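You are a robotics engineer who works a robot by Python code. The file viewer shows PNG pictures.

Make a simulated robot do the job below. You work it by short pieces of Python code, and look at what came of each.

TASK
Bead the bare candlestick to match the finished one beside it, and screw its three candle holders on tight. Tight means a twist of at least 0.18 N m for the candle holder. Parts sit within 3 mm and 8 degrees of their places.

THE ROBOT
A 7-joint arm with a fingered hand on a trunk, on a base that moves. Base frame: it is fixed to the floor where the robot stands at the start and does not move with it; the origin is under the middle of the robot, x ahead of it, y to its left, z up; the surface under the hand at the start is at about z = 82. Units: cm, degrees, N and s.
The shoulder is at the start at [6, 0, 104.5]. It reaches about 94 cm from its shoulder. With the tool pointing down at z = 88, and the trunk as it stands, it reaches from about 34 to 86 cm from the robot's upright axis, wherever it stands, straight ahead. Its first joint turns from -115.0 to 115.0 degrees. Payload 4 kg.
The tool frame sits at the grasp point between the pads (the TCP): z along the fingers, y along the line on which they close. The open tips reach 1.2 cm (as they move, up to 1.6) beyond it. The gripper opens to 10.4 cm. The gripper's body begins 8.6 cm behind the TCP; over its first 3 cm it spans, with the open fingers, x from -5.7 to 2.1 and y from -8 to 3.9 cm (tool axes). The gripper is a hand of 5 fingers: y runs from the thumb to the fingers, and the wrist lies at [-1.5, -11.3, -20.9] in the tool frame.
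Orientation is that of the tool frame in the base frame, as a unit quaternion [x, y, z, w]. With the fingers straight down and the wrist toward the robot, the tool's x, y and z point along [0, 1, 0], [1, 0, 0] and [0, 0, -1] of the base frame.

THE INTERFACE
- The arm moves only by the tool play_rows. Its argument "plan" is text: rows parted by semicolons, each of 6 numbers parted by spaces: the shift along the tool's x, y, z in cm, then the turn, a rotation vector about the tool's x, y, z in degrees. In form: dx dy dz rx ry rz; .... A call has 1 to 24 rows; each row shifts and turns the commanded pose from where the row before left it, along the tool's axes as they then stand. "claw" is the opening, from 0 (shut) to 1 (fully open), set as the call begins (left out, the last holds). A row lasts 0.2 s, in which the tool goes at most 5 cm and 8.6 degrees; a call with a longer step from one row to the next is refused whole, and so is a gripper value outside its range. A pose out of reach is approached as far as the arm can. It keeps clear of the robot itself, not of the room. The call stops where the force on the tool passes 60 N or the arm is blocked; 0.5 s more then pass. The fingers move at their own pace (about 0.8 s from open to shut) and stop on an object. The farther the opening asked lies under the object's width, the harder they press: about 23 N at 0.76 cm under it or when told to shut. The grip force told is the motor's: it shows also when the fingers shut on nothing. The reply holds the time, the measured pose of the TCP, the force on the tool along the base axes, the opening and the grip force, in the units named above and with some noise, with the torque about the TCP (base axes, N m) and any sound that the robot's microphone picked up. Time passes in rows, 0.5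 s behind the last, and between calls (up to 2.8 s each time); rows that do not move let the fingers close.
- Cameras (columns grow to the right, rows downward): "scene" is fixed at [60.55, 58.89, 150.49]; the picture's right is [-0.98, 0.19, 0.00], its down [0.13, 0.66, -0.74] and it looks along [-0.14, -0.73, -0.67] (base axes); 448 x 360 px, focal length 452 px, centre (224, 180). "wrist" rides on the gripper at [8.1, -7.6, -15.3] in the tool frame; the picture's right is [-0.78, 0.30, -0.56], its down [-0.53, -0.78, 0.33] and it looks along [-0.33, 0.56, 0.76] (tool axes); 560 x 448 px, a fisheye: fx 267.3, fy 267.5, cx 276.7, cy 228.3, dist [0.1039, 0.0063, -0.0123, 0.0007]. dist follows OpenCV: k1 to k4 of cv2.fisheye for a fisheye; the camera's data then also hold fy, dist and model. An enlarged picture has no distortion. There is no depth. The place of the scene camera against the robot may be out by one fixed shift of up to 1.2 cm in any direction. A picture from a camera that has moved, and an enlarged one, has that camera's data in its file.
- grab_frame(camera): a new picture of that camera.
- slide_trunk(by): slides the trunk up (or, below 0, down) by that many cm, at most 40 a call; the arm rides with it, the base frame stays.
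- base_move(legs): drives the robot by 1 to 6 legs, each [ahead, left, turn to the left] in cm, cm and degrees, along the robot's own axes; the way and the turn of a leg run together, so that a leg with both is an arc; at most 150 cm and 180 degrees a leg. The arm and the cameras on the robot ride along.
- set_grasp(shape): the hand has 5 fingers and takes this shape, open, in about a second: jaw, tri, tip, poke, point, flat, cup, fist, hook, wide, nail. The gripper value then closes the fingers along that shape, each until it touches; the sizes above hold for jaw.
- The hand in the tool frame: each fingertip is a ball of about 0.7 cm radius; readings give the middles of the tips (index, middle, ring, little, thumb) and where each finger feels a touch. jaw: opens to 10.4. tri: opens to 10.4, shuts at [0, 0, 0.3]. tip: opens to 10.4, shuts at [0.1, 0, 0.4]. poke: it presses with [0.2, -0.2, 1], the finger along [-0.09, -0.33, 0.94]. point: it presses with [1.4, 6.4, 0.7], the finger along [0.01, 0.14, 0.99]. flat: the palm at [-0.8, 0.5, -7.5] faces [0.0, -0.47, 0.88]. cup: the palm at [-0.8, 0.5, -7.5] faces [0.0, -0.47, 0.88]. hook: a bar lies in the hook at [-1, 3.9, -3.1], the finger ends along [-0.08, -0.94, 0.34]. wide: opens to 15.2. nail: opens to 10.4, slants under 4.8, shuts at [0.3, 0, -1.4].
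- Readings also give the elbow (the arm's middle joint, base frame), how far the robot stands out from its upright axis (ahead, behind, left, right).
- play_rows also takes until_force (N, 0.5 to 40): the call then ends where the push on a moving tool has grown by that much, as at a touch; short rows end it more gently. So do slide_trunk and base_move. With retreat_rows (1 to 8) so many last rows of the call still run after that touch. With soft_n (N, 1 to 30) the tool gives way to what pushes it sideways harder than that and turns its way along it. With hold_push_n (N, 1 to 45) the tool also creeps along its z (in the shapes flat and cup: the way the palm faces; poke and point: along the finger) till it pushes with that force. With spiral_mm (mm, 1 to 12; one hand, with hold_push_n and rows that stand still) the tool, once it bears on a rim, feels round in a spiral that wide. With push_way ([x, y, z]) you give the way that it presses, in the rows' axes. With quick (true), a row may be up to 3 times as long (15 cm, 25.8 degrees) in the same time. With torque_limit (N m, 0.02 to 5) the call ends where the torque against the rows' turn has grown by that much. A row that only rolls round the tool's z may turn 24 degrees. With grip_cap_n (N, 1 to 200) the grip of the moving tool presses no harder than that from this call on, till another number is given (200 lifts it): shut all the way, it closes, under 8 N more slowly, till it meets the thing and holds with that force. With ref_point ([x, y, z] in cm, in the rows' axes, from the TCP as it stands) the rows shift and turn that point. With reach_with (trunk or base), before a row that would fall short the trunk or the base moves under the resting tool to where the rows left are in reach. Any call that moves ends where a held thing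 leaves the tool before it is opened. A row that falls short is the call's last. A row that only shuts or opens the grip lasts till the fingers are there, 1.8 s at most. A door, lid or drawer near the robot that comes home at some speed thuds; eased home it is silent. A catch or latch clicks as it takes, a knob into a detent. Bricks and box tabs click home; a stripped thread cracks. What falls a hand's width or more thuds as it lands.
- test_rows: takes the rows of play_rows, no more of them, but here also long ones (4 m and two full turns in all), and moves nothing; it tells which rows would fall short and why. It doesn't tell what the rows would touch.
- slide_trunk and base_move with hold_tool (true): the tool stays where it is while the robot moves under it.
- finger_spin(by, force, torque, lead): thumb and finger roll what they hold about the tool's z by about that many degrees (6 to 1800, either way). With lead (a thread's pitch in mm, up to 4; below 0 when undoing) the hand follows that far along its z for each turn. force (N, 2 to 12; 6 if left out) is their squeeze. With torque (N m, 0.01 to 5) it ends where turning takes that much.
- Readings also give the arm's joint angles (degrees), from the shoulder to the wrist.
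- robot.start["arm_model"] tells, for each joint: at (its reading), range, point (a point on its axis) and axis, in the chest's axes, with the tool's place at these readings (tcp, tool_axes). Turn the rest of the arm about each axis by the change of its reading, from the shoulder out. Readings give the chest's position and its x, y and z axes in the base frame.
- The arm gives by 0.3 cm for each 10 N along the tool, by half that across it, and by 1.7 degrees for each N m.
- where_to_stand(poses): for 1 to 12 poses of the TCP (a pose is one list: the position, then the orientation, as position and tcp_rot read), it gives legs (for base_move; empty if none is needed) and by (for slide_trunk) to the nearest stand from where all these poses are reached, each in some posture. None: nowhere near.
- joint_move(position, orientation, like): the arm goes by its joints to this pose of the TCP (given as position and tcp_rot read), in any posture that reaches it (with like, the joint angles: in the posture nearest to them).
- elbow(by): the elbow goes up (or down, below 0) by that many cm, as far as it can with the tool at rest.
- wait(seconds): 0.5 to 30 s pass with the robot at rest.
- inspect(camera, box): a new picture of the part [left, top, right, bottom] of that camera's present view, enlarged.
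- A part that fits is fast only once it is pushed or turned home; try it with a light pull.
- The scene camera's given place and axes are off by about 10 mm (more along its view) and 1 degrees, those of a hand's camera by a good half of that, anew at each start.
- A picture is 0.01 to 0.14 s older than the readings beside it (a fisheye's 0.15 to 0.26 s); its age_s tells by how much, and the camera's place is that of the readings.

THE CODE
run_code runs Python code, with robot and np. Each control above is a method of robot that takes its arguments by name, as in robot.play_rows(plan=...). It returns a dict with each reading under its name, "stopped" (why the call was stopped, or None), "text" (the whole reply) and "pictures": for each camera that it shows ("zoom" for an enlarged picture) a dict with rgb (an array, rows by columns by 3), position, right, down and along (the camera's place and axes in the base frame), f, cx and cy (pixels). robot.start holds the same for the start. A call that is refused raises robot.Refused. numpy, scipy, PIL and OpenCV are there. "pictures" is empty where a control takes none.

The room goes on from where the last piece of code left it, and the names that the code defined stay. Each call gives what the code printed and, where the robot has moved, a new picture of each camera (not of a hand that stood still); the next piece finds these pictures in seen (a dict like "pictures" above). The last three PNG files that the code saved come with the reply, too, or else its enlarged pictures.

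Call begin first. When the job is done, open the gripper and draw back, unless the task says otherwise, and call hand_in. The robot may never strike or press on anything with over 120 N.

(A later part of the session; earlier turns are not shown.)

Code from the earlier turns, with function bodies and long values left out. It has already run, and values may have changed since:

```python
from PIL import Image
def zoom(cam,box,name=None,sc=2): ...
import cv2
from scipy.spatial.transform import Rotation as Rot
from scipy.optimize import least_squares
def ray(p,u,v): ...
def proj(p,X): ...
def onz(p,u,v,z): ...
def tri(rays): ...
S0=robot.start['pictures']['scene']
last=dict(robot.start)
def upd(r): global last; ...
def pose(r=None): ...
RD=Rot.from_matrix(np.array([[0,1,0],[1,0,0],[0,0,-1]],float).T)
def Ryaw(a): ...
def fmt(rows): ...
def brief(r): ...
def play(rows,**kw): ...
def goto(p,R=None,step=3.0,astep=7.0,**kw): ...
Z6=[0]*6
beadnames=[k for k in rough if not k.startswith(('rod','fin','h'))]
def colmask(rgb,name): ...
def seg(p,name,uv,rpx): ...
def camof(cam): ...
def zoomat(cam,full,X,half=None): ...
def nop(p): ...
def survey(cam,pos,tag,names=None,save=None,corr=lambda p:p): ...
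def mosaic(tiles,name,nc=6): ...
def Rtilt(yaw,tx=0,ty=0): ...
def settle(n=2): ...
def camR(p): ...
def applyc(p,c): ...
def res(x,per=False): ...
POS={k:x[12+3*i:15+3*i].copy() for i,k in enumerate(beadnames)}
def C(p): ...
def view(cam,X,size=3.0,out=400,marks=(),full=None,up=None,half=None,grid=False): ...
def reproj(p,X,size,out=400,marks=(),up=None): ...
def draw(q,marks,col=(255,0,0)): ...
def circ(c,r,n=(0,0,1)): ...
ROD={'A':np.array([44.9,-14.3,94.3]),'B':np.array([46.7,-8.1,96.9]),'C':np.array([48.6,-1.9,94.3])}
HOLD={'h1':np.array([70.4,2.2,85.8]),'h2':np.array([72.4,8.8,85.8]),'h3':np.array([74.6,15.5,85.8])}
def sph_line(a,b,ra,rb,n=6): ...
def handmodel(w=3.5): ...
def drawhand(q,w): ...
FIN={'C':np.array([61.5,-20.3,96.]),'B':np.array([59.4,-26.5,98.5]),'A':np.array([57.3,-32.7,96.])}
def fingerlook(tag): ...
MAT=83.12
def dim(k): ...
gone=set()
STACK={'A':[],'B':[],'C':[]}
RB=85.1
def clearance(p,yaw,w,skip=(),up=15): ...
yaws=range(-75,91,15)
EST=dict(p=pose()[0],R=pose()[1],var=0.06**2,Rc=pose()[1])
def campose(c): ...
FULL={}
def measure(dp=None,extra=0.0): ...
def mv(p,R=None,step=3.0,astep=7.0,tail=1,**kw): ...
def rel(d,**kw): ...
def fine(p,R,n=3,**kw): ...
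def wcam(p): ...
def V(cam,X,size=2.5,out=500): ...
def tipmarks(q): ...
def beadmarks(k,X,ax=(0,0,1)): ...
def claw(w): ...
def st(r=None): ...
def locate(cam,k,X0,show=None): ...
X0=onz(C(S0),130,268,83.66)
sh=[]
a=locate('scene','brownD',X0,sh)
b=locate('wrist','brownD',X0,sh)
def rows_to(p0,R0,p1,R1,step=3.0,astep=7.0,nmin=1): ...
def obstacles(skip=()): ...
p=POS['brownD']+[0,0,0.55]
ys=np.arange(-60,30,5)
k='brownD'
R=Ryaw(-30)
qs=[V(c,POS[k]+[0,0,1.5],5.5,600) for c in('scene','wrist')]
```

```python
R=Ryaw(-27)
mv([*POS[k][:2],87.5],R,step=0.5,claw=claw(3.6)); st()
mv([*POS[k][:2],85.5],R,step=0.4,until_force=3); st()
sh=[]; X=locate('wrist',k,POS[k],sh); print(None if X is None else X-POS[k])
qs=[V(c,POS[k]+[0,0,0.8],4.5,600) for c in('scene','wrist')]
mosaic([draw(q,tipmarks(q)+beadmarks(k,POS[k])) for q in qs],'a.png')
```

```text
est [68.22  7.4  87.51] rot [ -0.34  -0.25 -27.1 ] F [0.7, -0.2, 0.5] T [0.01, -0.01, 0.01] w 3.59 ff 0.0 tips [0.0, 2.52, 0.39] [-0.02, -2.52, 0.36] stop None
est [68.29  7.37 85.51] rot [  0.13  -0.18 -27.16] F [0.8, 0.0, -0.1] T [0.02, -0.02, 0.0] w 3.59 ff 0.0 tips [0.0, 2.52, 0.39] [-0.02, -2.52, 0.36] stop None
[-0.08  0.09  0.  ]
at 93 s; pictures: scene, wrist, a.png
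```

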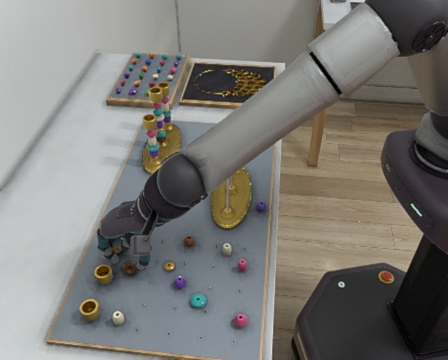

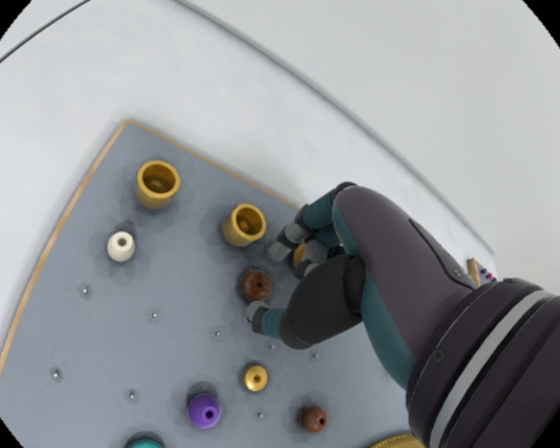

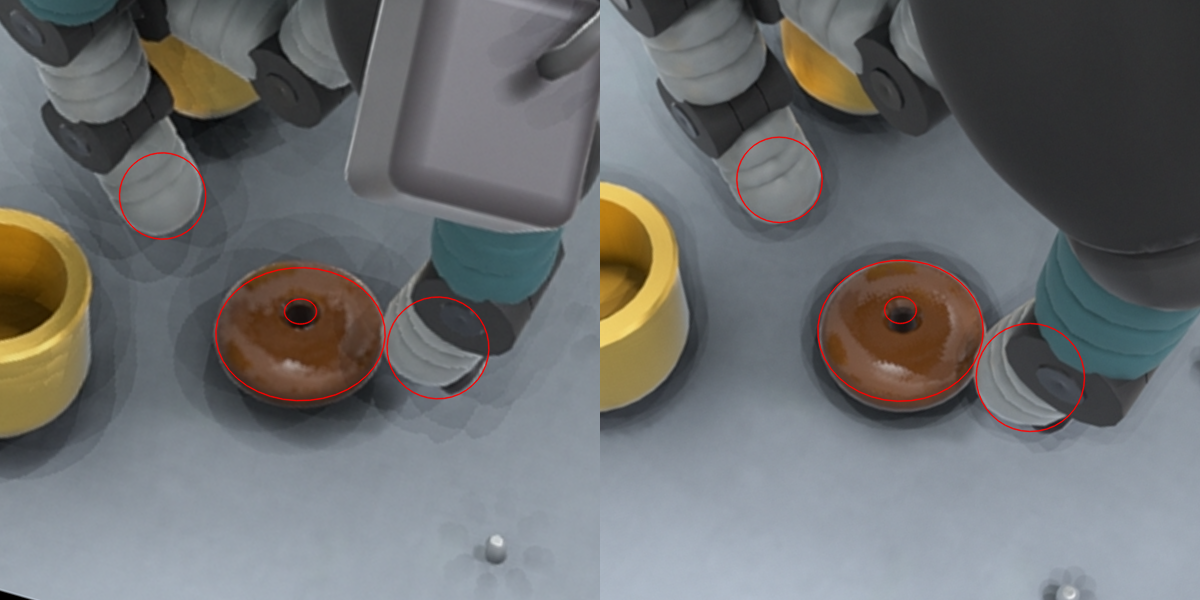

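```python
def occluded(cf,X,r):
    H=handmodel(last['width']); Hc=EST['p']+EST['R'].apply(H[:-5,:3]); d=X-cf['position']; L=np.linalg.norm(d); d=d/L
    t=(Hc-cf['position'])@d; dist=np.linalg.norm(Hc-cf['position']-t[:,None]*d,axis=1)
    return bool(((t>0)&(t<L)&(dist<H[:-5,3]*0.9+r*t/L)).any())
def pnp(names=None,nmax=7,verbose=False):
    cf=wcam(FULL['wrist']); c=[]
    for k in (names or beadnames):
        if k in gone: continue
        d=POS[k]-cf['position']; L=np.linalg.norm(d); uv=proj(cf,POS[k])
        if d@cf['along']/L<np.cos(np.radians(50)) or not(25<uv[0]<535 and 25<uv[1]<423) or occluded(cf,POS[k],dim(k)[0]/2): continue
        c.append((np.linalg.norm(POS[k]-EST['p']),k))
    ms=[]
    for _,k in sorted(c)[:nmax]:
        q=V('wrist',POS[k],2.0,300); s=seg(q,k,np.array([150,150.]),300/4*dim(k)[0]/2)
        if s is None or s['sol']<0.96: continue
        o,d=ray(q,*s['c']); ms.append((k,EST['R'].inv().apply(o-EST['p']),EST['R'].inv().apply(d)))
    def f(x):
        p=EST['p']+x[:3]; R=Rot.from_rotvec(x[3:],degrees=True)*EST['R']; out=[]
        for k,o,d in ms:
            v=R.inv().apply(POS[k]-p)-o; out+=list((v-(v@d)*d)/0.02)
        return np.array(out+list(x[:3]/0.12)+list(x[3:]/0.15))
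    s=least_squares(f,np.zeros(6),loss='soft_l1'); sd=np.sqrt(np.diag(np.linalg.inv(s.jac.T@s.jac)))
    if verbose: print([m[0] for m in ms],'res',np.linalg.norm(f(s.x)[:-6].reshape(-1,3),axis=1)*0.02,'sd',sd)
    return EST['p']+s.x[:3],Rot.from_rotvec(s.x[3:],degrees=True)*EST['R']
pt,Rt=pnp(verbose=True); print(pt,pt-EST['p'],(Rt*EST['R'].inv()).as_rotvec(degrees=True))
prev=pt;prc=campose(FULL['wrist'])[0];prr=pose()[0]
for d in ([0,0,1],[0,0,0],[0,0,.5],[.1,0,0],[.1,0,0],[-.1,0,0],[-.1,0,0],[0,.1,0],[0,.1,0],[0,-.1,0],[0,-.1,0],[0,0,-.5],[0,0,-.5],[0,0,-.5]):
    rel(d,step=0.5); pt,Rt=pnp(); pc=campose(FULL['wrist'])[0]; pr=pose()[0]
    print(d,'true',pt-prev,'cam',pc-prc,'read',pr-prr,'| true-cam',pt-pc,'true-read',pt-pr); prev,prc,prr=pt,pc,pr
```

```text
['gold3', 'purpB', 'creamO2', 'brownS'] res [0.01 0.02 0.01 0.01] sd [0.01 0.02 0.04 0.14 0.14 0.08]
[68.34  7.35 85.62] [ 0.04 -0.02  0.11] [0.04 0.   0.14]
[0, 0, 1] true [-0.19 -0.07  0.81] cam [-0.18 -0.07  0.96] read [-0.31 -0.03  0.82] | true-cam [-0.05 -0.   -0.  ] true-read [ 0.11 -0.03  0.02]
[0, 0, 0] true [0.02 0.02 0.1 ] cam [0.01 0.01 0.03] read [0.01 0.01 0.03] | true-cam [-0.04  0.01  0.07] true-read [ 0.12 -0.02  0.09]
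[0, 0, 0.5] true [ 0.05 -0.1   0.38] cam [-0.04  0.04  0.53] read [0.18 0.03 0.5 ] | true-cam [ 0.06 -0.13 -0.07] true-read [-0.   -0.15 -0.02]
[0.1, 0, 0] true [0.04 0.09 0.16] cam [ 0.14 -0.14  0.06] read [ 0.16 -0.13  0.06] | true-cam [-0.05  0.09  0.02] true-read [-0.13  0.07  0.07]
[0.1, 0, 0] true [ 0.2   0.04 -0.  ] cam [0.2  0.06 0.05] read [0.29 0.01 0.08] | true-cam [-0.05  0.07 -0.04] true-read [-0.22  0.1  -0.01]
[-0.1, 0, 0] true [ 0.06 -0.02 -0.01] cam [-0.05  0.1  -0.1 ] read [-0.29  0.15  0.01] | true-cam [ 0.05 -0.05  0.04] true-read [ 0.13 -0.08 -0.03]
[-0.1, 0, 0] true [-0.11  0.04 -0.01] cam [-0.12 -0.12 -0.15] read [-0.01 -0.07  0.04] | true-cam [0.06 0.11 0.18] true-read [ 0.02  0.03 -0.09]
[0, 0.1, 0] true [-0.11  0.07 -0.  ] cam [0.02 0.05 0.07] read [-0.02  0.09 -0.21] | true-cam [-0.07  0.13  0.1 ] true-read [-0.07  0.01  0.12]
[0, 0.1, 0] true [-0.02  0.05  0.01] cam [-0.12  0.25  0.11] read [-0.07  0.17  0.13] | true-cam [ 0.02 -0.07  0.  ] true-read [-0.02 -0.11 -0.  ]
[0, -0.1, 0] true [-0.    0.04  0.04] cam [-0.05 -0.08  0.09] read [ 0.08 -0.16  0.11] | true-cam [ 0.07  0.05 -0.04] true-read [-0.1   0.09 -0.07]
[0, -0.1, 0] true [-0.02 -0.11  0.05] cam [-0.05 -0.16 -0.04] read [-0.04 -0.16 -0.18] | true-cam [0.1  0.09 0.04] true-read [-0.08  0.14  0.16]
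[0, 0, -0.5] true [ 0.08 -0.02 -0.44] cam [ 0.13  0.02 -0.63] read [-0.09  0.11 -0.5 ] | true-cam [0.05 0.06 0.23] true-read [0.09 0.01 0.22]
[0, 0, -0.5] true [ 0.01  0.02 -0.53] cam [ 0.06  0.06 -0.39] read [ 0.01 -0.01 -0.55] | true-cam [-0.    0.02  0.08] true-read [0.09 0.05 0.23]
[0, 0, -0.5] true [-0.07 -0.08 -0.6 ] cam [-0.05 -0.06 -0.6 ] read [ 0.01 -0.17 -0.45] | true-cam [-0.02  0.    0.08] true-read [0.01 0.14 0.08]
at 102 s; pictures: scene, wrist, 556_zoom.png, 557_zoom.png, 558_zoom.png
```

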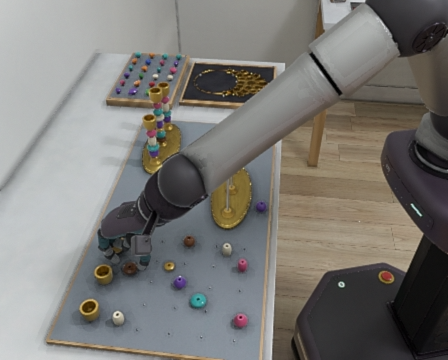

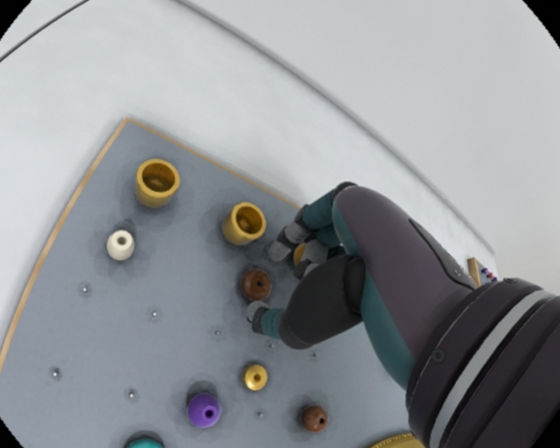

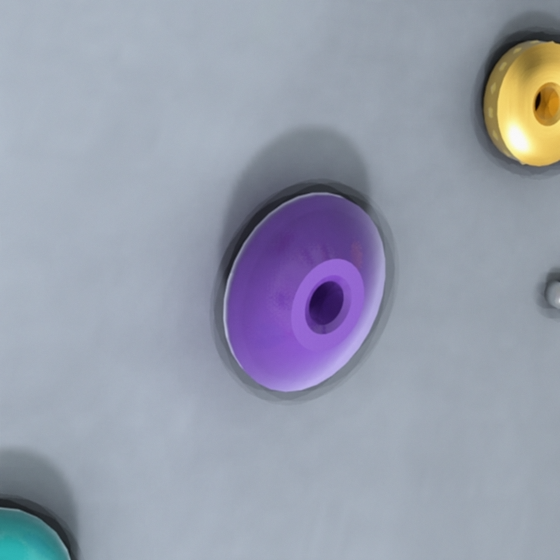

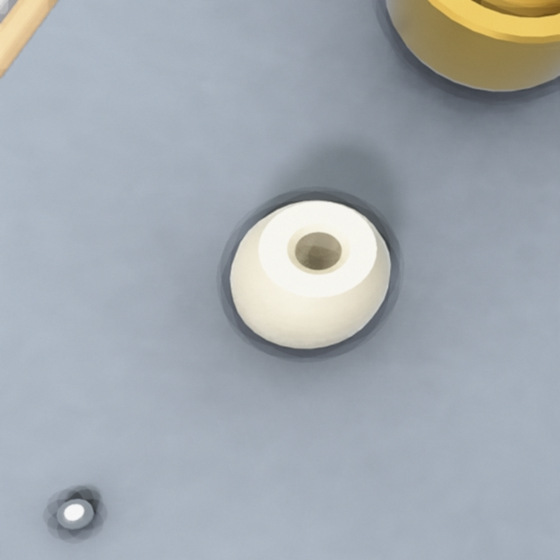

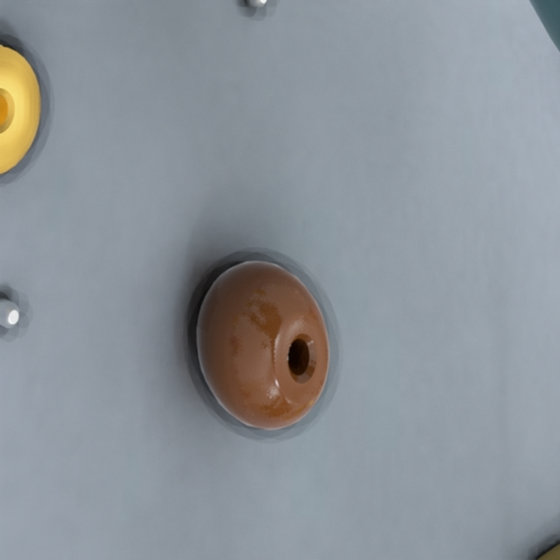

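```python
def truth(**kw):
    p,R=pnp(**kw); EST['p'],EST['R'],EST['var']=p,R,0.03**2; return p
def look(k,X,size=3.5,out=500,name='a.png',ax=(0,0,1),extra=()):
    qs=[V(c,X,size,out) for c in('scene','wrist')]
    mosaic([draw(q,tipmarks(q)+beadmarks(k,X,ax)+list(extra)) for q in qs],name); return qs
print(truth())
r=mv([*POS[k][:2],84.6],R,step=0.3,until_force=2.5); print(truth()); st()
r=mv([*POS[k][:2],83.8],R,step=0.15,until_force=2.0,tail=0); print(r['text']); print(truth(verbose=True)); st()
r=settle(3); print(r.get('mean force')); measure(np.zeros(3)); print(truth())
look(k,POS[k])
```

```text
[68.27  7.32 85.56]
[68.22  7.45 84.62]
est [68.22  7.45 84.62] rot [  0.06   0.2  -27.02] F [-0.3, 0.3, 0.0] T [-0.03, 0.0, 0.01] w 3.59 ff 0.1 tips [0.0, 2.52, 0.39] [-0.02, -2.52, 0.36] stop None
STOP stopped in row 8: the force on the tool changed by as much as was asked; the commanded pose now lies on the row's line, as far along as the tool got
clock: 105.8
position: [68.33, 7.22, 84.27]
tcp_rot: [0.853, 0.522, 0.001, 0.0]
force: [0.1, -0.5, 0.4]
wrist_torque: [0.03, -0.09, 0.02]
width: 3.59
finger_force: 0.0
shape: tip
fingertips: [[0.0, 2.52, 0.39], [-0.86, -0.34, -4.73], [-2.52, -0.67, -5.46], [-3.72, -0.81, -6.12], [-0.02, -2.52, 0.36]]
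touch: [[0.35, 2.64, 1.27], -, -, -, -]
joint angles: [-24.7, 49.2, -19.2, 82.9, -25.5, 22.9, 63.9]
elbow: [30.37, 11.1, 127.23]
joints allow a turn about the tool's z of: [100.0, -150.0]
trunk travel left (down, up): [-62.5, 36.5]
robot x, y, heading: [0.2, -0.01, 0.0]
stands out: [73.2, 27.6, 27.6, 27.6]
chest position: [0.12, 0.13, 104.43]
chest axes: [[1.0, 0.0, -0.0019], [0.0, 1.0, -0.0012], [0.0019, 0.0012, 1.0]]
stopped in row 8: the force on the tool changed by as much as was asked; the commanded pose now lies on the row's line, as far along as the tool got
['brownD', 'gold3', 'purpB', 'creamO2', 'brownS'] res [0.01 0.01 0.02 0.01 0.01] sd [0.01 0.02 0.03 0.14 0.14 0.08]
[68.32  7.28 84.28]
est [68.32  7.28 84.28] rot [  0.04  -0.18 -26.98] F [0.1, -0.5, 0.4] T [0.03, -0.09, 0.02] w 3.59 ff 0.0 tips [0.0, 2.52, 0.39] [-0.02, -2.52, 0.36] stop stopped in row 8: the force on the tool changed by as much as was asked; the commanded pose now lies on the row's line, as far along as the tool got
[0.19, -0.05, -0.1]
[68.3   7.28 84.28]
at 107 s; pictures: scene, wrist, a.png
```

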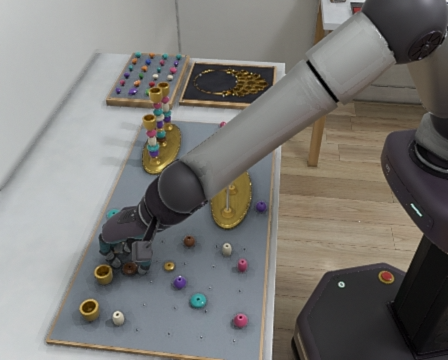

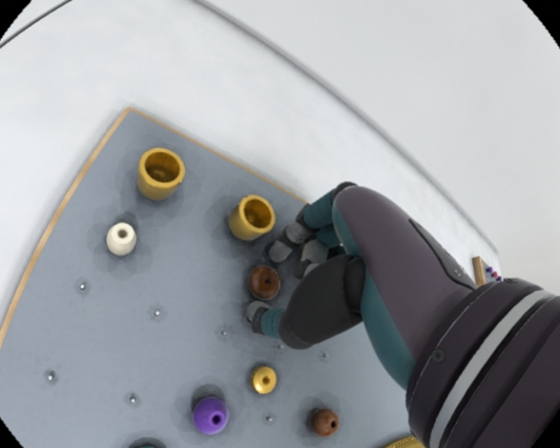

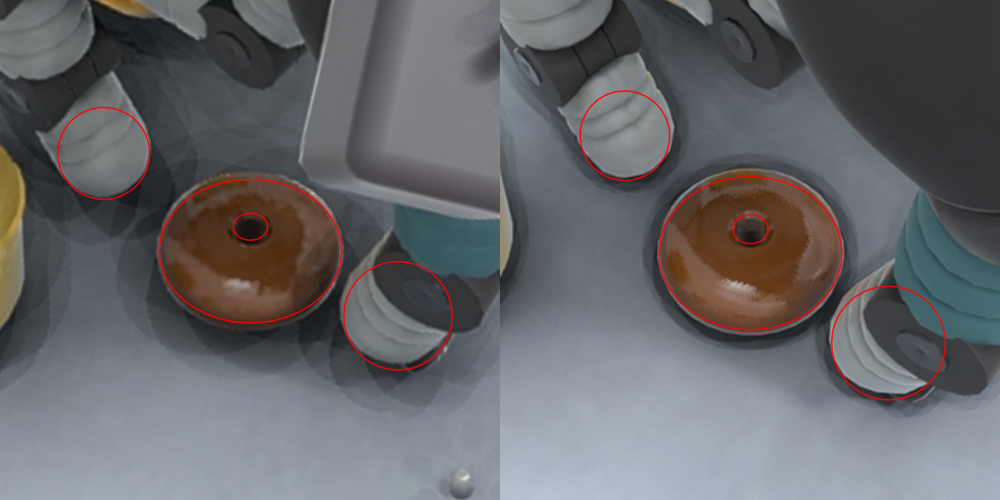

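```python
r=mv([*POS[k][:2],84.31],R,step=0.15); print(truth(), r.get('touch'))
r=play([Z6]*3,claw=0,grip_cap_n=5); print(r['text']); measure(np.zeros(3))
r=settle(3); print(r['width'],r['finger_force'],r.get('mean force'),r.get('touch')); measure(np.zeros(3)); print(truth())
q0=look(k,POS[k],2.5,name='a.png')
INH=EST['R'].inv().apply(POS[k]-EST['p']); print(INH)
gone.add(k)
r=rel([0,0,4],step=0.8); print(truth()); st(); print(r.get('touch'))
q1=look(k,EST['p']+EST['R'].apply(INH),2.5,name='b.png')
```

```text
[68.23  7.41 84.28] [None, None, None, None, [0.3, -2.91, 1.21]]
clock: 109.8
position: [68.24, 7.53, 84.28]
tcp_rot: [0.853, 0.522, 0.001, 0.0]
force: [-0.1, 0.6, 1.8]
mean force: [-0.35, 0.17, 1.48]
wrist_torque: [-0.04, 0.02, 0.0]
width: 1.7
finger_force: 4.5
shape: tip
fingertips: [[-0.04, 1.58, 0.4], [-0.83, -0.48, -5.39], [-2.48, -0.67, -6.22], [-3.63, -0.75, -6.64], [-0.02, -1.82, 0.31]]
touch: [[0.03, 1.22, 0.55], -, -, -, [0.03, -1.3, 0.65]]
joint angles: [-25.0, 49.2, -19.3, 83.1, -25.5, 22.9, 64.1]
elbow: [30.05, 11.43, 127.56]
joints allow a turn about the tool's z of: [100.0, -150.0]
trunk travel left (down, up): [-62.5, 36.5]
robot x, y, heading: [0.2, -0.01, 0.0]
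stands out: [72.5, 27.6, 27.6, 27.6]
chest position: [0.11, 0.12, 104.43]
chest axes: [[1.0, -0.0001, -0.0017], [0.0001, 1.0, -0.0011], [0.0017, 0.0011, 1.0]]
1.73 5.3 [0.93, -0.49, 2.1] [[-0.01, 1.17, 0.58], None, None, None, [0.01, -1.3, 0.64]]
[68.19  7.43 84.3 ]
[-0.01  0.09  0.64]
STOP stopped in row 6: the held thing left the tool; the commanded pose is now the measured one
[68.2   7.56 86.24]
est [68.2   7.56 86.24] rot [  0.07  -0.06 -26.97] F [0.1, -0.1, 0.2] T [-0.01, 0.02, 0.02] w 0.01 ff 1.7 tips [0.08, 0.81, 0.36] [0.02, -0.69, 0.28] stop stopped in row 6: the held thing left the tool; the commanded pose is now the measured one
None
at 112 s; pictures: scene, wrist, a.png, b.png
```

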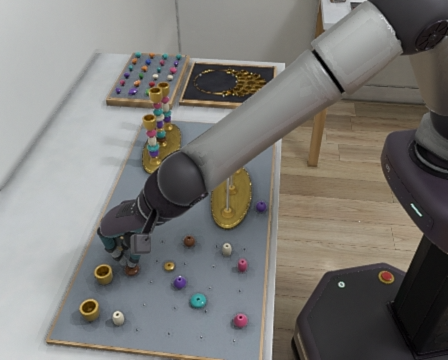

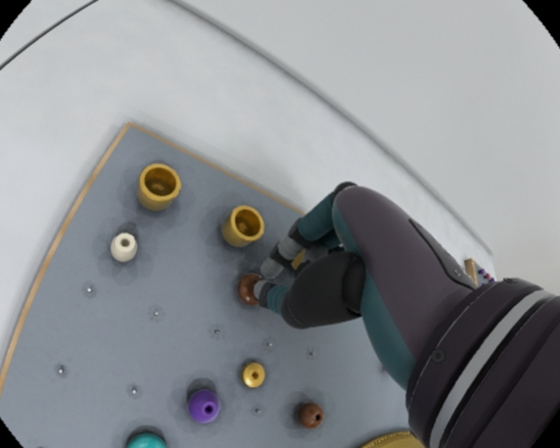

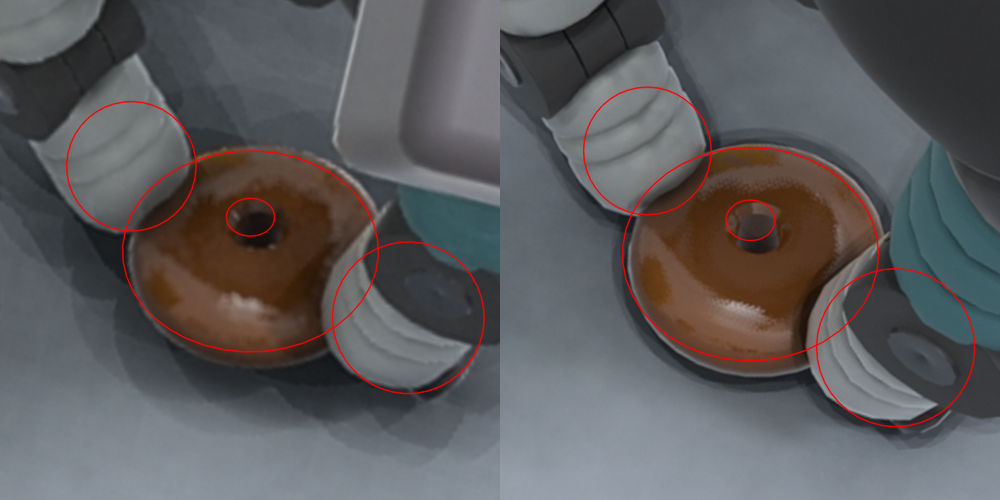

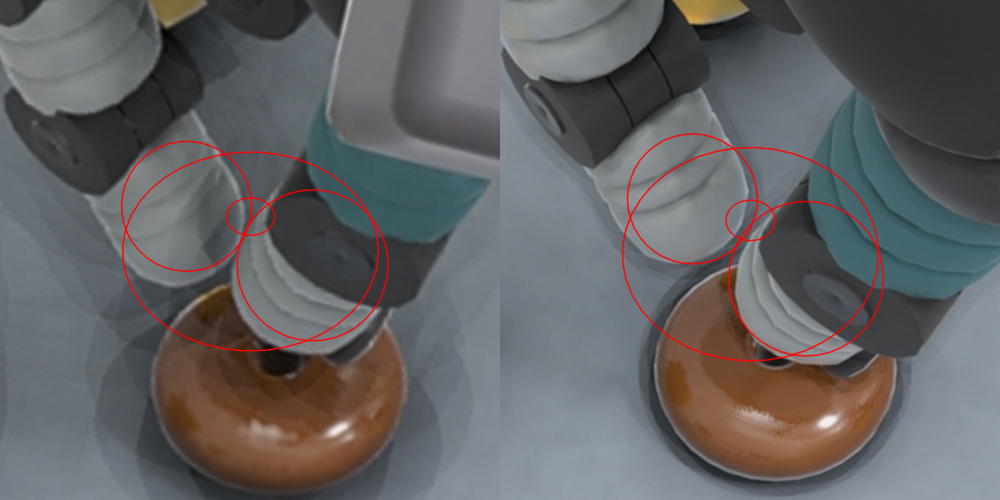

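```python
gone.discard(k)
r=rel([0,0,9],step=1.5)
r=mv([60,10,96],Ryaw(-5))
r=upd(robot.set_grasp(shape='nail')); print(r['fingertips'],r['width'])
tl=[]
for w in (3.6,2.4,1.6):
    r=play([Z6]*4,claw=claw(w)); measure(np.zeros(3)); print(w,r['width'],r['fingertips'])
    for c in('scene','wrist'):
        q=V(c,EST['p']+[0,0,1.5],4,400); tl.append(draw(q,tipmarks(q)+[EST['p']]))
mosaic(tl[::2]+tl[1::2],'a.png',3)
sh=[];X=locate('scene',k,POS[k],sh); print(X); mosaic(sh,'b.png')
```

```text
[[-0.08, 5.6, 0.33], [-0.98, -0.4, -4.73], [-2.49, -0.62, -5.7], [-3.56, -0.86, -6.29], [0.07, -5.61, 0.17]] 9.49
3.6 3.63 [[0.12, 2.49, -1.41], [-0.91, -0.42, -4.78], [-2.49, -0.66, -5.63], [-3.6, -0.76, -6.18], [0.13, -2.61, -1.52]]
2.4 2.32 [[0.28, 1.85, -1.31], [-0.91, -0.42, -4.78], [-2.49, -0.66, -5.63], [-3.6, -0.76, -6.18], [0.17, -1.98, -1.49]]
1.6 1.6 [[0.28, 1.55, -1.43], [-0.87, -0.39, -4.77], [-2.48, -0.66, -5.51], [-3.58, -0.81, -6.14], [0.27, -1.49, -1.53]]
[67.95  7.63 83.66]
at 124 s; pictures: scene, wrist, a.png, b.png
```

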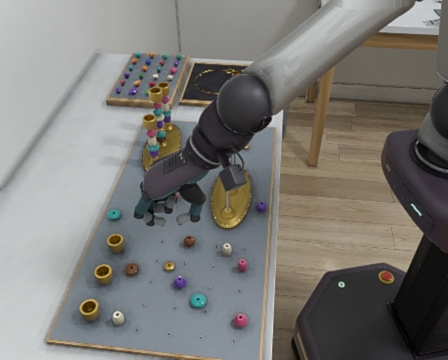

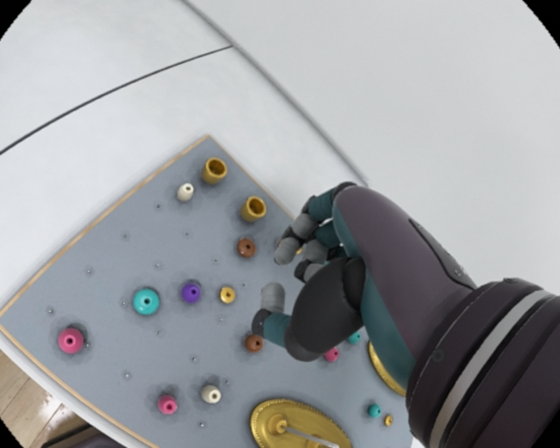

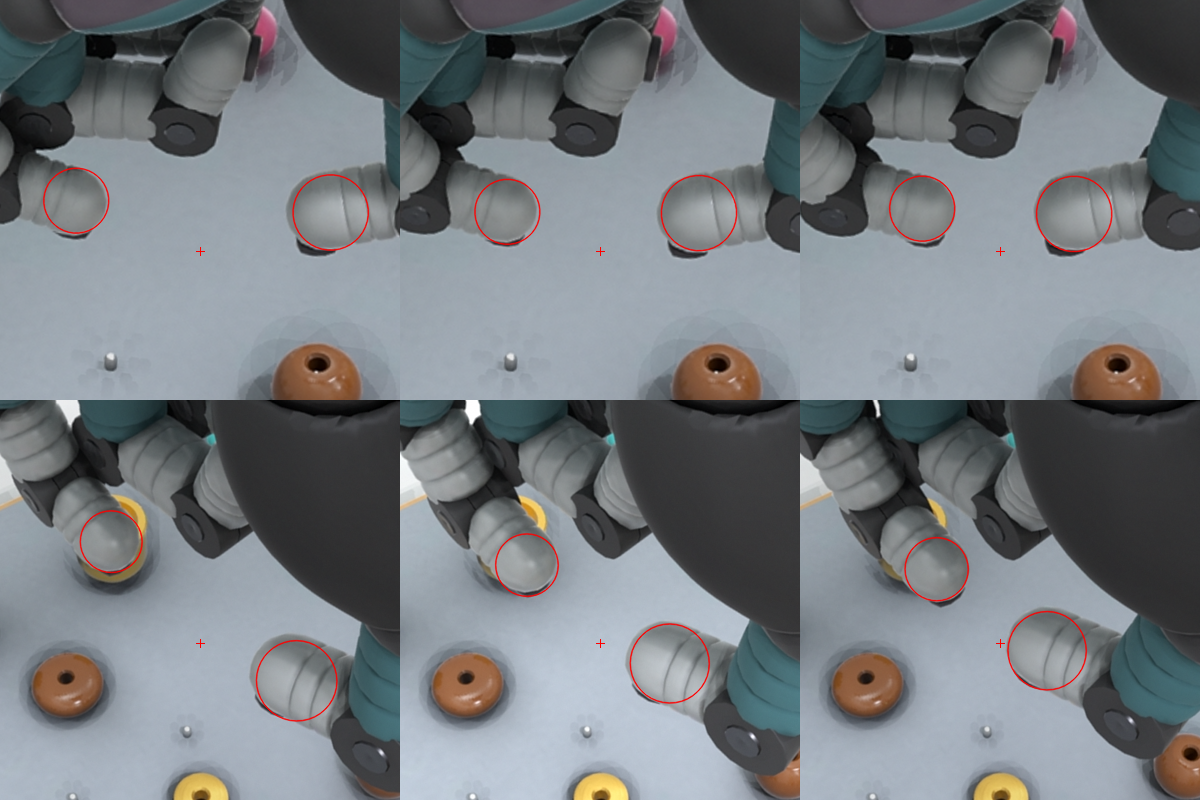

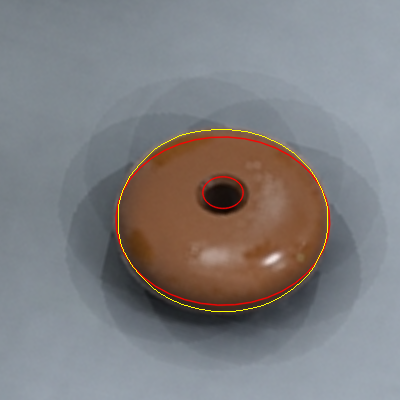

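```python
POS[k]=X
r=upd(robot.set_grasp(shape='tip'))
p=POS[k]+[0,0,0.6]; ys=np.arange(-60,10,5); print(dict(zip(ys.tolist(),[round(float(clearance(p,y,3.6,(k,),up=4)),1) for y in ys])))
R=Ryaw(-27)
mv([*POS[k][:2],94],R,claw=claw(3.6)); mv([*POS[k][:2],87],R,step=1.2); print(truth())
mv([*POS[k][:2],85.3],R,step=0.5); print(truth())
mv([*POS[k][:2],84.7],R,step=0.3); print(truth())
r=mv([*POS[k][:2],84.0],R,step=0.15,until_force=2.0,tail=0); print(truth(),r.get('touch'), EST['R'].inv().apply(POS[k]-EST['p']))
r=play([Z6]*3,claw=0,grip_cap_n=1.5); print(r['text']); measure(np.zeros(3))
r=settle(3); print(r['width'],r['finger_force'],r.get('mean force'),r.get('touch'),r['fingertips']); measure(np.zeros(3)); print(truth())
q0=look(k,POS[k],2.5,name='a.png')
```

```text
{-60: -0.1, -55: 0.0, -50: 0.2, -45: 0.5, -40: 0.7, -35: 0.7, -30: 0.9, -25: 0.8, -20: 0.4, -15: 0.2, -10: -0.1, -5: -0.4, 0: -0.6, 5: -0.7}
[67.93  7.77 87.06]
[68.02  7.59 85.38]
[67.93  7.51 84.66]
STOP stopped in row 6: the force on the tool changed by as much as was asked; the commanded pose now lies on the row's line, as far along as the tool got
[67.99  7.61 84.15] None [ 0.   -0.05  0.49]
clock: 134.6
position: [68.06, 7.69, 84.28]
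tcp_rot: [0.852, 0.523, -0.001, -0.002]
force: [0.1, 0.5, 3.3]
mean force: [0.76, -0.04, 1.31]
wrist_torque: [0.0, -0.05, 0.03]
width: 1.76
finger_force: 1.9
shape: tip
fingertips: [[-0.02, 2.04, 0.43], [-0.79, -0.37, -5.02], [-2.5, -0.72, -5.85], [-3.64, -0.79, -6.33], [-0.05, -1.73, 0.32]]
touch: [[0.15, 1.61, 0.8], -, -, -, [-0.07, -1.06, 0.62]]
joint angles: [-25.6, 49.3, -20.2, 83.0, -22.9, 23.1, 61.9]
elbow: [29.88, 11.4, 127.05]
joints allow a turn about the tool's z of: [100.0, -150.0]
trunk travel left (down, up): [-62.5, 36.5]
robot x, y, heading: [0.2, -0.01, 0.0]
stands out: [72.5, 27.6, 27.6, 27.6]
chest position: [0.1, 0.13, 104.43]
chest axes: [[1.0, 0.0, -0.0017], [0.0, 1.0, -0.0012], [0.0017, 0.0012, 1.0]]
1.89 1.8 [0.83, 0.06, 2.47] [[0.13, 1.68, 0.9], None, None, None, [0.02, -1.13, 0.56]] [[-0.02, 2.04, 0.43], [-0.79, -0.37, -5.02], [-2.5, -0.72, -5.85], [-3.64, -0.76, -6.42], [0.05, -1.68, 0.32]]
[68.07  7.64 84.31]
at 135 s; pictures: scene, wrist, a.png
```

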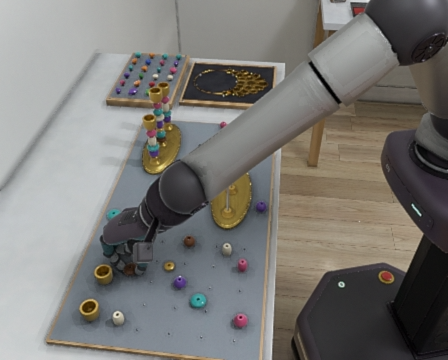

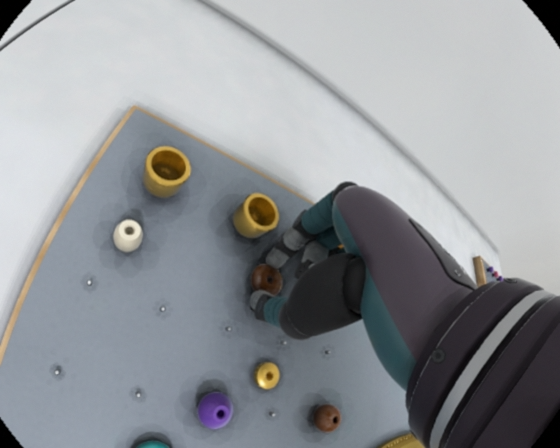

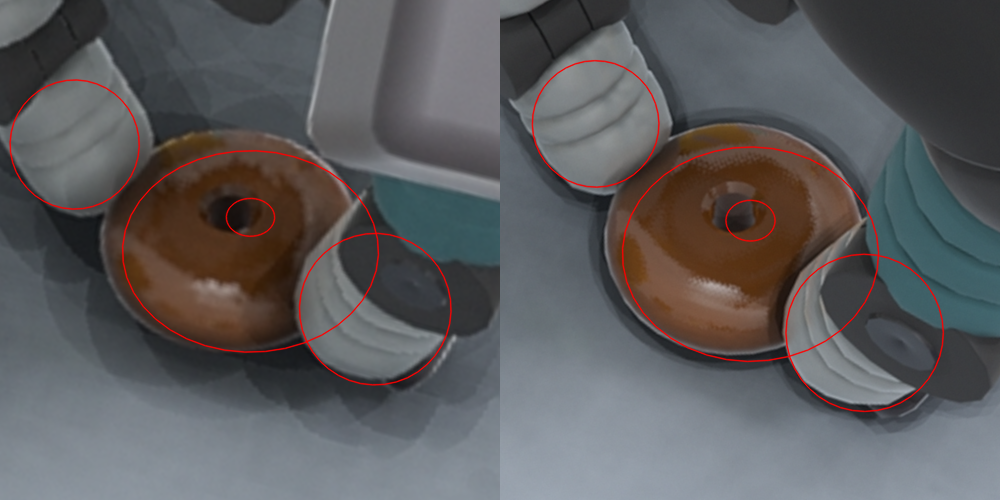

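```python
gone.add(k)
r=rel([0,0,0.7],step=0.25); print(r['width'],r['finger_force'],r.get('touch'),r['fingertips'][0],r['fingertips'][4]); print(truth())
q0=look(k,EST['p']+EST['R'].apply([0,0,0.64]),2.5,name='a.png')
for i in range(3):
    r=settle(5); print(r['clock'],r['width'],r['finger_force'],r.get('touch'),r['fingertips'][0],r['fingertips'][4])
measure(np.zeros(3));truth()
q0=look(k,EST['p']+EST['R'].apply([0,0,0.64]),2.5,name='b.png')
```

```text
STOP stopped in row 6: the held thing left the tool; the commanded pose is now the measured one
0.99 0.1 None [0.11, 1.12, 0.4] [0.01, -1.11, 0.33]
[68.04  7.64 85.07]
138.5 0.41 1.4 [None, None, None, None, [0.09, -1.21, 1.2]] [0.11, 0.56, 0.32] [0.0, -0.88, 0.29]
139.6 0.41 1.4 [[0.07, 0.73, 1.16], None, None, None, [0.16, -1.17, 1.27]] [0.11, 0.56, 0.32] [0.0, -0.88, 0.29]
140.7 0.41 2.0 [[0.11, 0.74, 1.08], None, None, None, [0.04, -1.15, 1.23]] [0.11, 0.56, 0.32] [0.0, -0.88, 0.29]
at 141 s; pictures: scene, wrist, a.png, b.png
```

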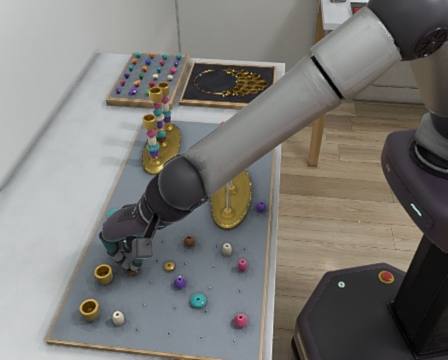

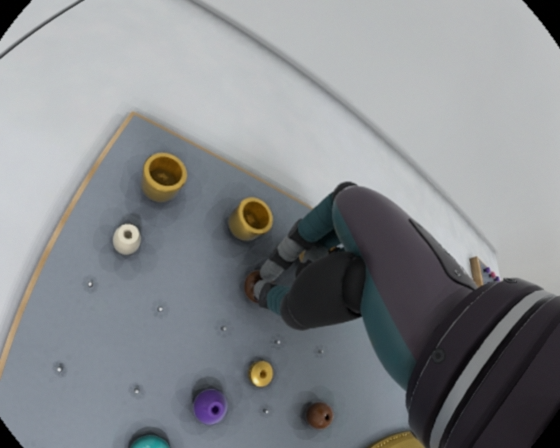

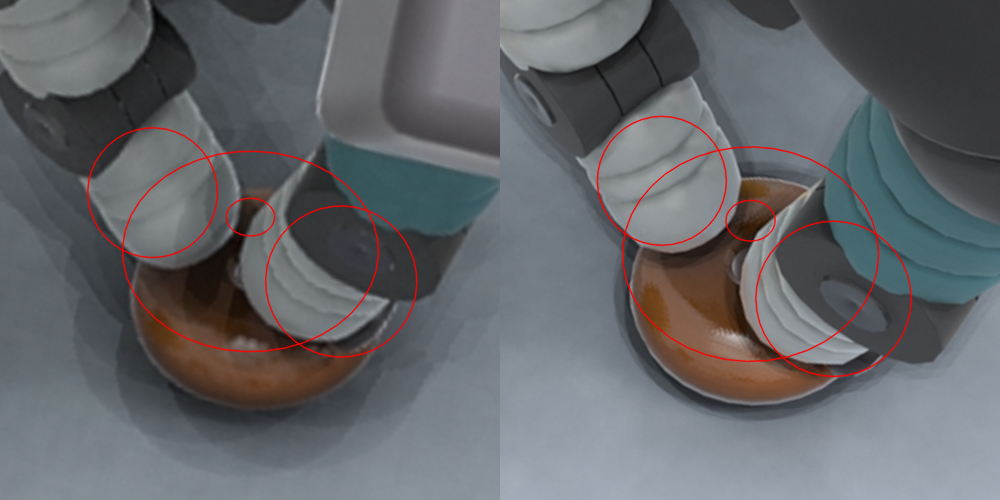

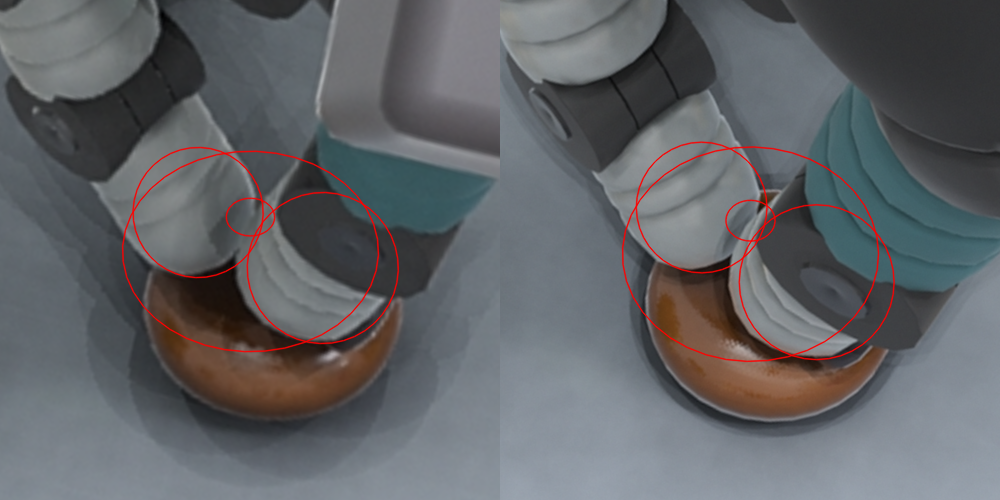

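```python
gone.discard(k)
r=rel([0,0,0.5],step=0.3); r=rel([0,0,9],step=1.5,claw=claw(3.6))
r=mv([60,10,96],Ryaw(-5))
r=upd(robot.set_grasp(shape='nail')); r=play([Z6]*4,claw=claw(3.6),grip_cap_n=5); measure(np.zeros(3))
handmodel_tip=handmodel
def handmodel_nail(w=3.6):
    h=w/2+0.72; S=[]
    S+=sph_line((0.15,h,-1.4),(0.15,h+1.5,-1.8),0.7,0.8,3)+sph_line((0.15,h+1.5,-1.8),(0.3,3.4+h*0.75,-3.4),0.8,0.95,4)+sph_line((0.3,3.4+h*0.75,-3.4),(0.7,3.0,-7.5),0.95,1.3,5)
    S+=sph_line((0.15,-h,-1.5),(0.1,-h-2.2,-1.7),0.8,1.0,4)+sph_line((0.1,-h-2.2,-1.7),(0,-2.8-h*0.7,-5.5),1.05,1.6)+sph_line((0,-2.8-h*0.7,-5.5),(0,-3.6,-10),1.6,2.0)
    T=handmodel_tip(w); return np.vstack([np.array(S),T[30:]])
def handmodel(w=3.6,shape=None): return (handmodel_nail if (shape or SH[0])=='nail' else handmodel_tip)(w)
SH=['nail']
def drawhand(q,w):
    p,R=EST['p'],EST['R']; im=q['rgb'].copy()
    for s in handmodel(w)[:-24]:
        X=p+R.apply(s[:3]); u=proj(q,X); cv2.circle(im,(int(u[0]),int(u[1])),int(q['f']*s[3]/((X-q['position'])@q['along'])),(255,0,0),1)
    return im
q=V('scene',EST['p']+[0,0,4],8,600); a=drawhand(q,3.6); a0=q['rgb']
sh=[];X=locate('scene',k,POS[k],sh); print(X); POS[k]=X
mosaic([a,a0],'a.png')
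p=np.array([*POS[k][:2],82.45]); ys=np.arange(-125,130,10); print(dict(zip(ys.tolist(),[round(float(clearance(p,y,3.6,(k,),up=4)),1) for y in ys])))
yaws=list(range(-120,121,15)); print('        ',yaws)
for kk in ('gold1','gold2','gold3','creamD','tealD1','tealD2'):
    p=np.array([*POS[kk][:2],82.45]); print('%-8s'%kk,np.array([clearance(p,y,dim(kk)[0]+1.0,(kk,)) for y in yaws]).round(1))
```

```text
STOP stopped in row 4: the held thing left the tool; the commanded pose is now the measured one
[67.79  7.69 83.66]
{-125: 0.5, -115: 1.3, -105: 1.2, -95: 0.4, -85: -0.5, -75: -1.0, -65: -0.9, -55: -1.0, -45: -0.2, -35: -0.4, -25: -0.7, -15: -0.7, -5: -0.9, 5: -0.9, 15: -0.7, 25: -1.2, 35: -0.8, 45: -0.7, 55: -0.5, 65: -0.7, 75: -0.6, 85: -0.3, 95: -0.3, 105: -1.0, 115: -1.3, 125: -1.1}
         [-120, -105, -90, -75, -60, -45, -30, -15, 0, 15, 30, 45, 60, 75, 90, 105, 120]
gold1    [-0.7 -1.2 -0.6  0.5  1.6  2.5  1.6  0.6 -0.   0.   0.7  0.6 -0.3 -0.6  0.1 -0.4 -1. ]
gold2    [ 1.   0.9  1.4  0.6 -0.4 -1.4 -1.4 -0.7 -0.3 -0.1  0.2  0.4  0.6  0.8  1.2  0.7 -0.3]
gold3    [ 0.8  0.6 -0.5 -1.6 -1.5 -0.3  0.7  0.6  0.7  1.2  0.7  0.1  0.3  0.5 -0.4 -1.1 -0.7]
creamD   [-1.1 -0.8 -0.   0.3  0.5  0.9  0.7 -0.5 -1.5 -0.8  0.4 -0.3 -1.5 -1.5 -0.3  0.7 -1. ]
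tealD1   [1.9 1.9 1.5 1.6 2.3 3.4 3.3 2.  1.  0.4 0.4 1.3 2.4 1.6 1.2 1.4 2.3]
tealD2   [ 2.3  1.6  0.6 -0.4 -1.1 -0.6  0.1  0.3  0.6  1.   1.2  1.4  1.9  1.7  0.7 -0.5 -1.7]
at 150 s; pictures: scene, wrist, a.png
```

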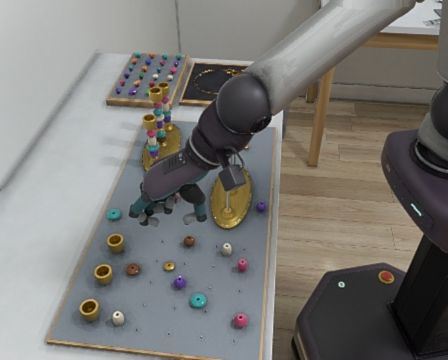

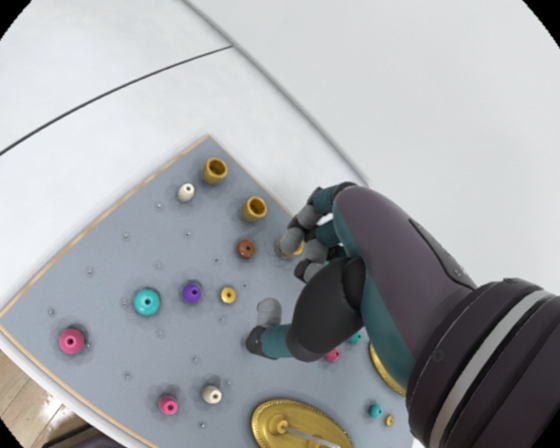

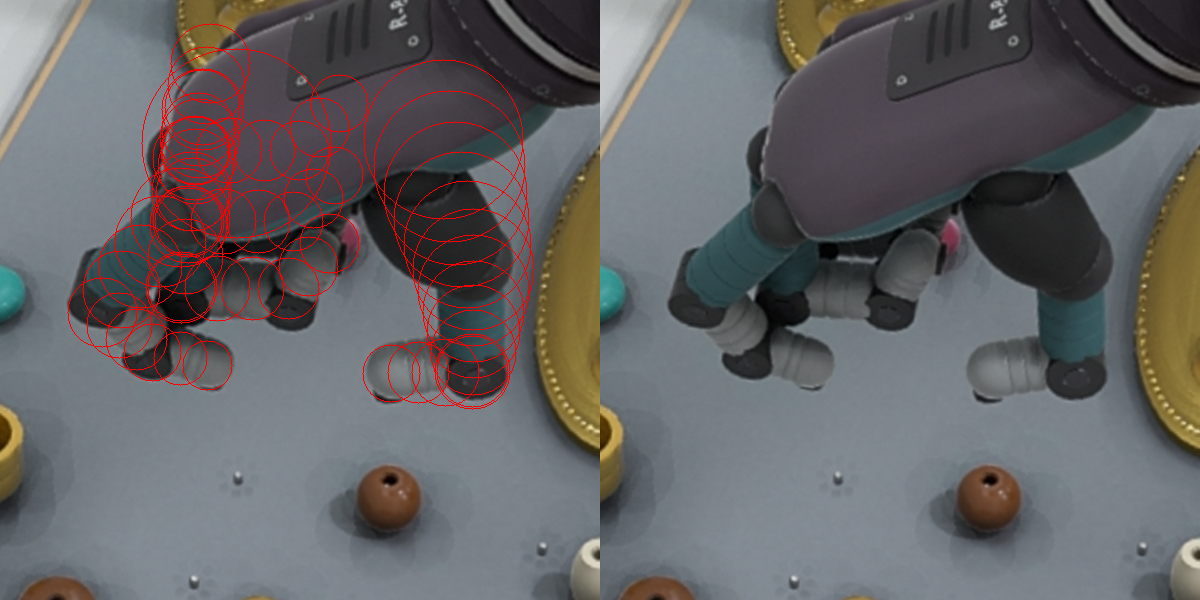

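```python
z=C(zoom('scene',[140,228,260,332])); z2=C(zoom('scene',[60,170,280,350]))
PINS=[onz(z,u/2,v/2,MAT+0.2) for u,v in [(187,93),(564,128),(756,145),(149,227),(343,245),(541,264),(107,372),(516,413),(723,434),(61,530),(273,552),(488,576),(705,598)]]+[onz(z2,u,v,MAT+0.2) for u,v in [(158,320),(222,327),(287,334),(352,342)]]
print(np.array(PINS)[:,:2].T)
def basepts(A,Cc,a=9.9,b=4.3):
    c=(A[:2]+Cc[:2])/2; u=(Cc[:2]-A[:2]);u/=np.linalg.norm(u); v=np.array([u[1],-u[0]]); t=np.linspace(0,2*np.pi,70)[:,None]
    return np.hstack([c+a*np.cos(t)*u+b*np.sin(t)*v,np.full((70,1),MAT+0.45)])
obst0=obstacles
def obstacles(skip=()):
    S=[(*p,0.22) for p in PINS]
    for D in(ROD,FIN):
        S+=[(*p,0.5) for p in basepts(D['A'],D['C'],9.4,3.8)]
        S+=[(*D[k][:2],84.2,1.2) for k in 'ABC']
    return np.vstack([obst0(skip),S])
p=np.array([*POS[k][:2],82.45]); ys=np.arange(-125,-90,5); print(dict(zip(ys.tolist(),[round(float(clearance(p,y,3.6,(k,),up=4)),1) for y in ys])))
print('        ',yaws)
for kk in ('gold1','gold2','gold3','creamD','tealD1','tealD2'):
    p=np.array([*POS[kk][:2],82.45]); print('%-8s'%kk,np.array([clearance(p,y,dim(kk)[0]+1.0,(kk,)) for y in yaws]).round(1))
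mv([60,10,100]); r=mv([*POS[k][:2],97],Ryaw(-60)); r=mv([*POS[k][:2],94],Ryaw(-110)); print(r['text'])
q=C(dict(S0)); q['rgb']=S0['rgb']; im=draw(q,PINS+[basepts(ROD['A'],ROD['C']),basepts(FIN['A'],FIN['C'])]); Image.fromarray(im).resize((896,720)).save('a.png')
```

```text
[[62.1  52.17 47.19 63.47 58.52 53.53 64.85 54.9  49.96 66.23 61.26 56.29 51.32 67.6  62.63 57.65 52.75]
 [ 1.91  5.03  6.57  6.3   7.82  9.38 10.66 13.77 15.33 15.03 16.58 18.17 19.7  19.49 21.04 22.58 24.18]]
{-125: 0.5, -120: 0.9, -115: 1.3, -110: 1.6, -105: 1.2, -100: 0.8, -95: 0.4}
         [-120, -105, -90, -75, -60, -45, -30, -15, 0, 15, 30, 45, 60, 75, 90, 105, 120]
gold1    [-0.7 -1.2 -0.6  0.5  1.5  0.9  0.6  0.5 -0.   0.   0.7  0.6 -0.3 -0.6  0.1 -0.4 -1. ]
gold2    [ 1.   0.9  1.4  0.6 -0.4 -1.4 -1.4 -0.7 -0.3 -0.1  0.2  0.4  0.6  0.8  1.2  0.7 -0.3]
gold3    [ 0.6  0.6 -0.5 -1.6 -1.5 -0.3  0.1  0.3 -0.3 -0.3  0.1  0.1  0.3  0.5 -0.4 -1.1 -0.7]
creamD   [-1.1 -0.8 -0.   0.3  0.5  0.9  0.7 -0.5 -1.5 -0.8  0.4 -0.3 -1.5 -1.5 -0.3  0.7 -1. ]
tealD1   [1.9 1.9 1.5 1.6 2.3 3.4 3.3 2.  1.  0.4 0.4 1.3 2.4 1.6 1.2 1.4 2.3]
tealD2   [ 0.2  0.9  0.4 -0.4 -1.1 -0.6  0.1  0.3 -0.1  0.2  0.2 -0.3 -0.1  0.6  0.2 -0.5 -1.7]
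clock: 156.4
position: [67.91, 7.82, 93.98]
tcp_rot: [0.985, -0.174, 0.003, -0.003]
force: [1.1, -0.1, 0.7]
wrist_torque: [0.0, 0.0, -0.05]
width: 3.6
finger_force: 0.0
shape: nail
fingertips: [[0.27, 2.65, -1.39], [-0.92, -0.37, -4.67], [-2.49, -0.64, -5.52], [-3.66, -0.8, -6.24], [0.13, -2.63, -1.49]]
joint angles: [-23.6, 67.2, -28.5, 30.7, -6.1, 103.0, 117.3]
elbow: [35.58, 12.93, 117.76]
joints allow a turn about the tool's z of: [10.0, -230.0]
trunk travel left (down, up): [-62.4, 36.6]
robot x, y, heading: [0.2, -0.01, 0.0]
stands out: [75.4, 27.6, 27.6, 27.6]
chest position: [0.16, 0.15, 104.43]
chest axes: [[1.0, 0.0, -0.0023], [0.0, 1.0, -0.0013], [0.0023, 0.0013, 1.0]]
at 156 s; pictures: scene, wrist, a.png
```

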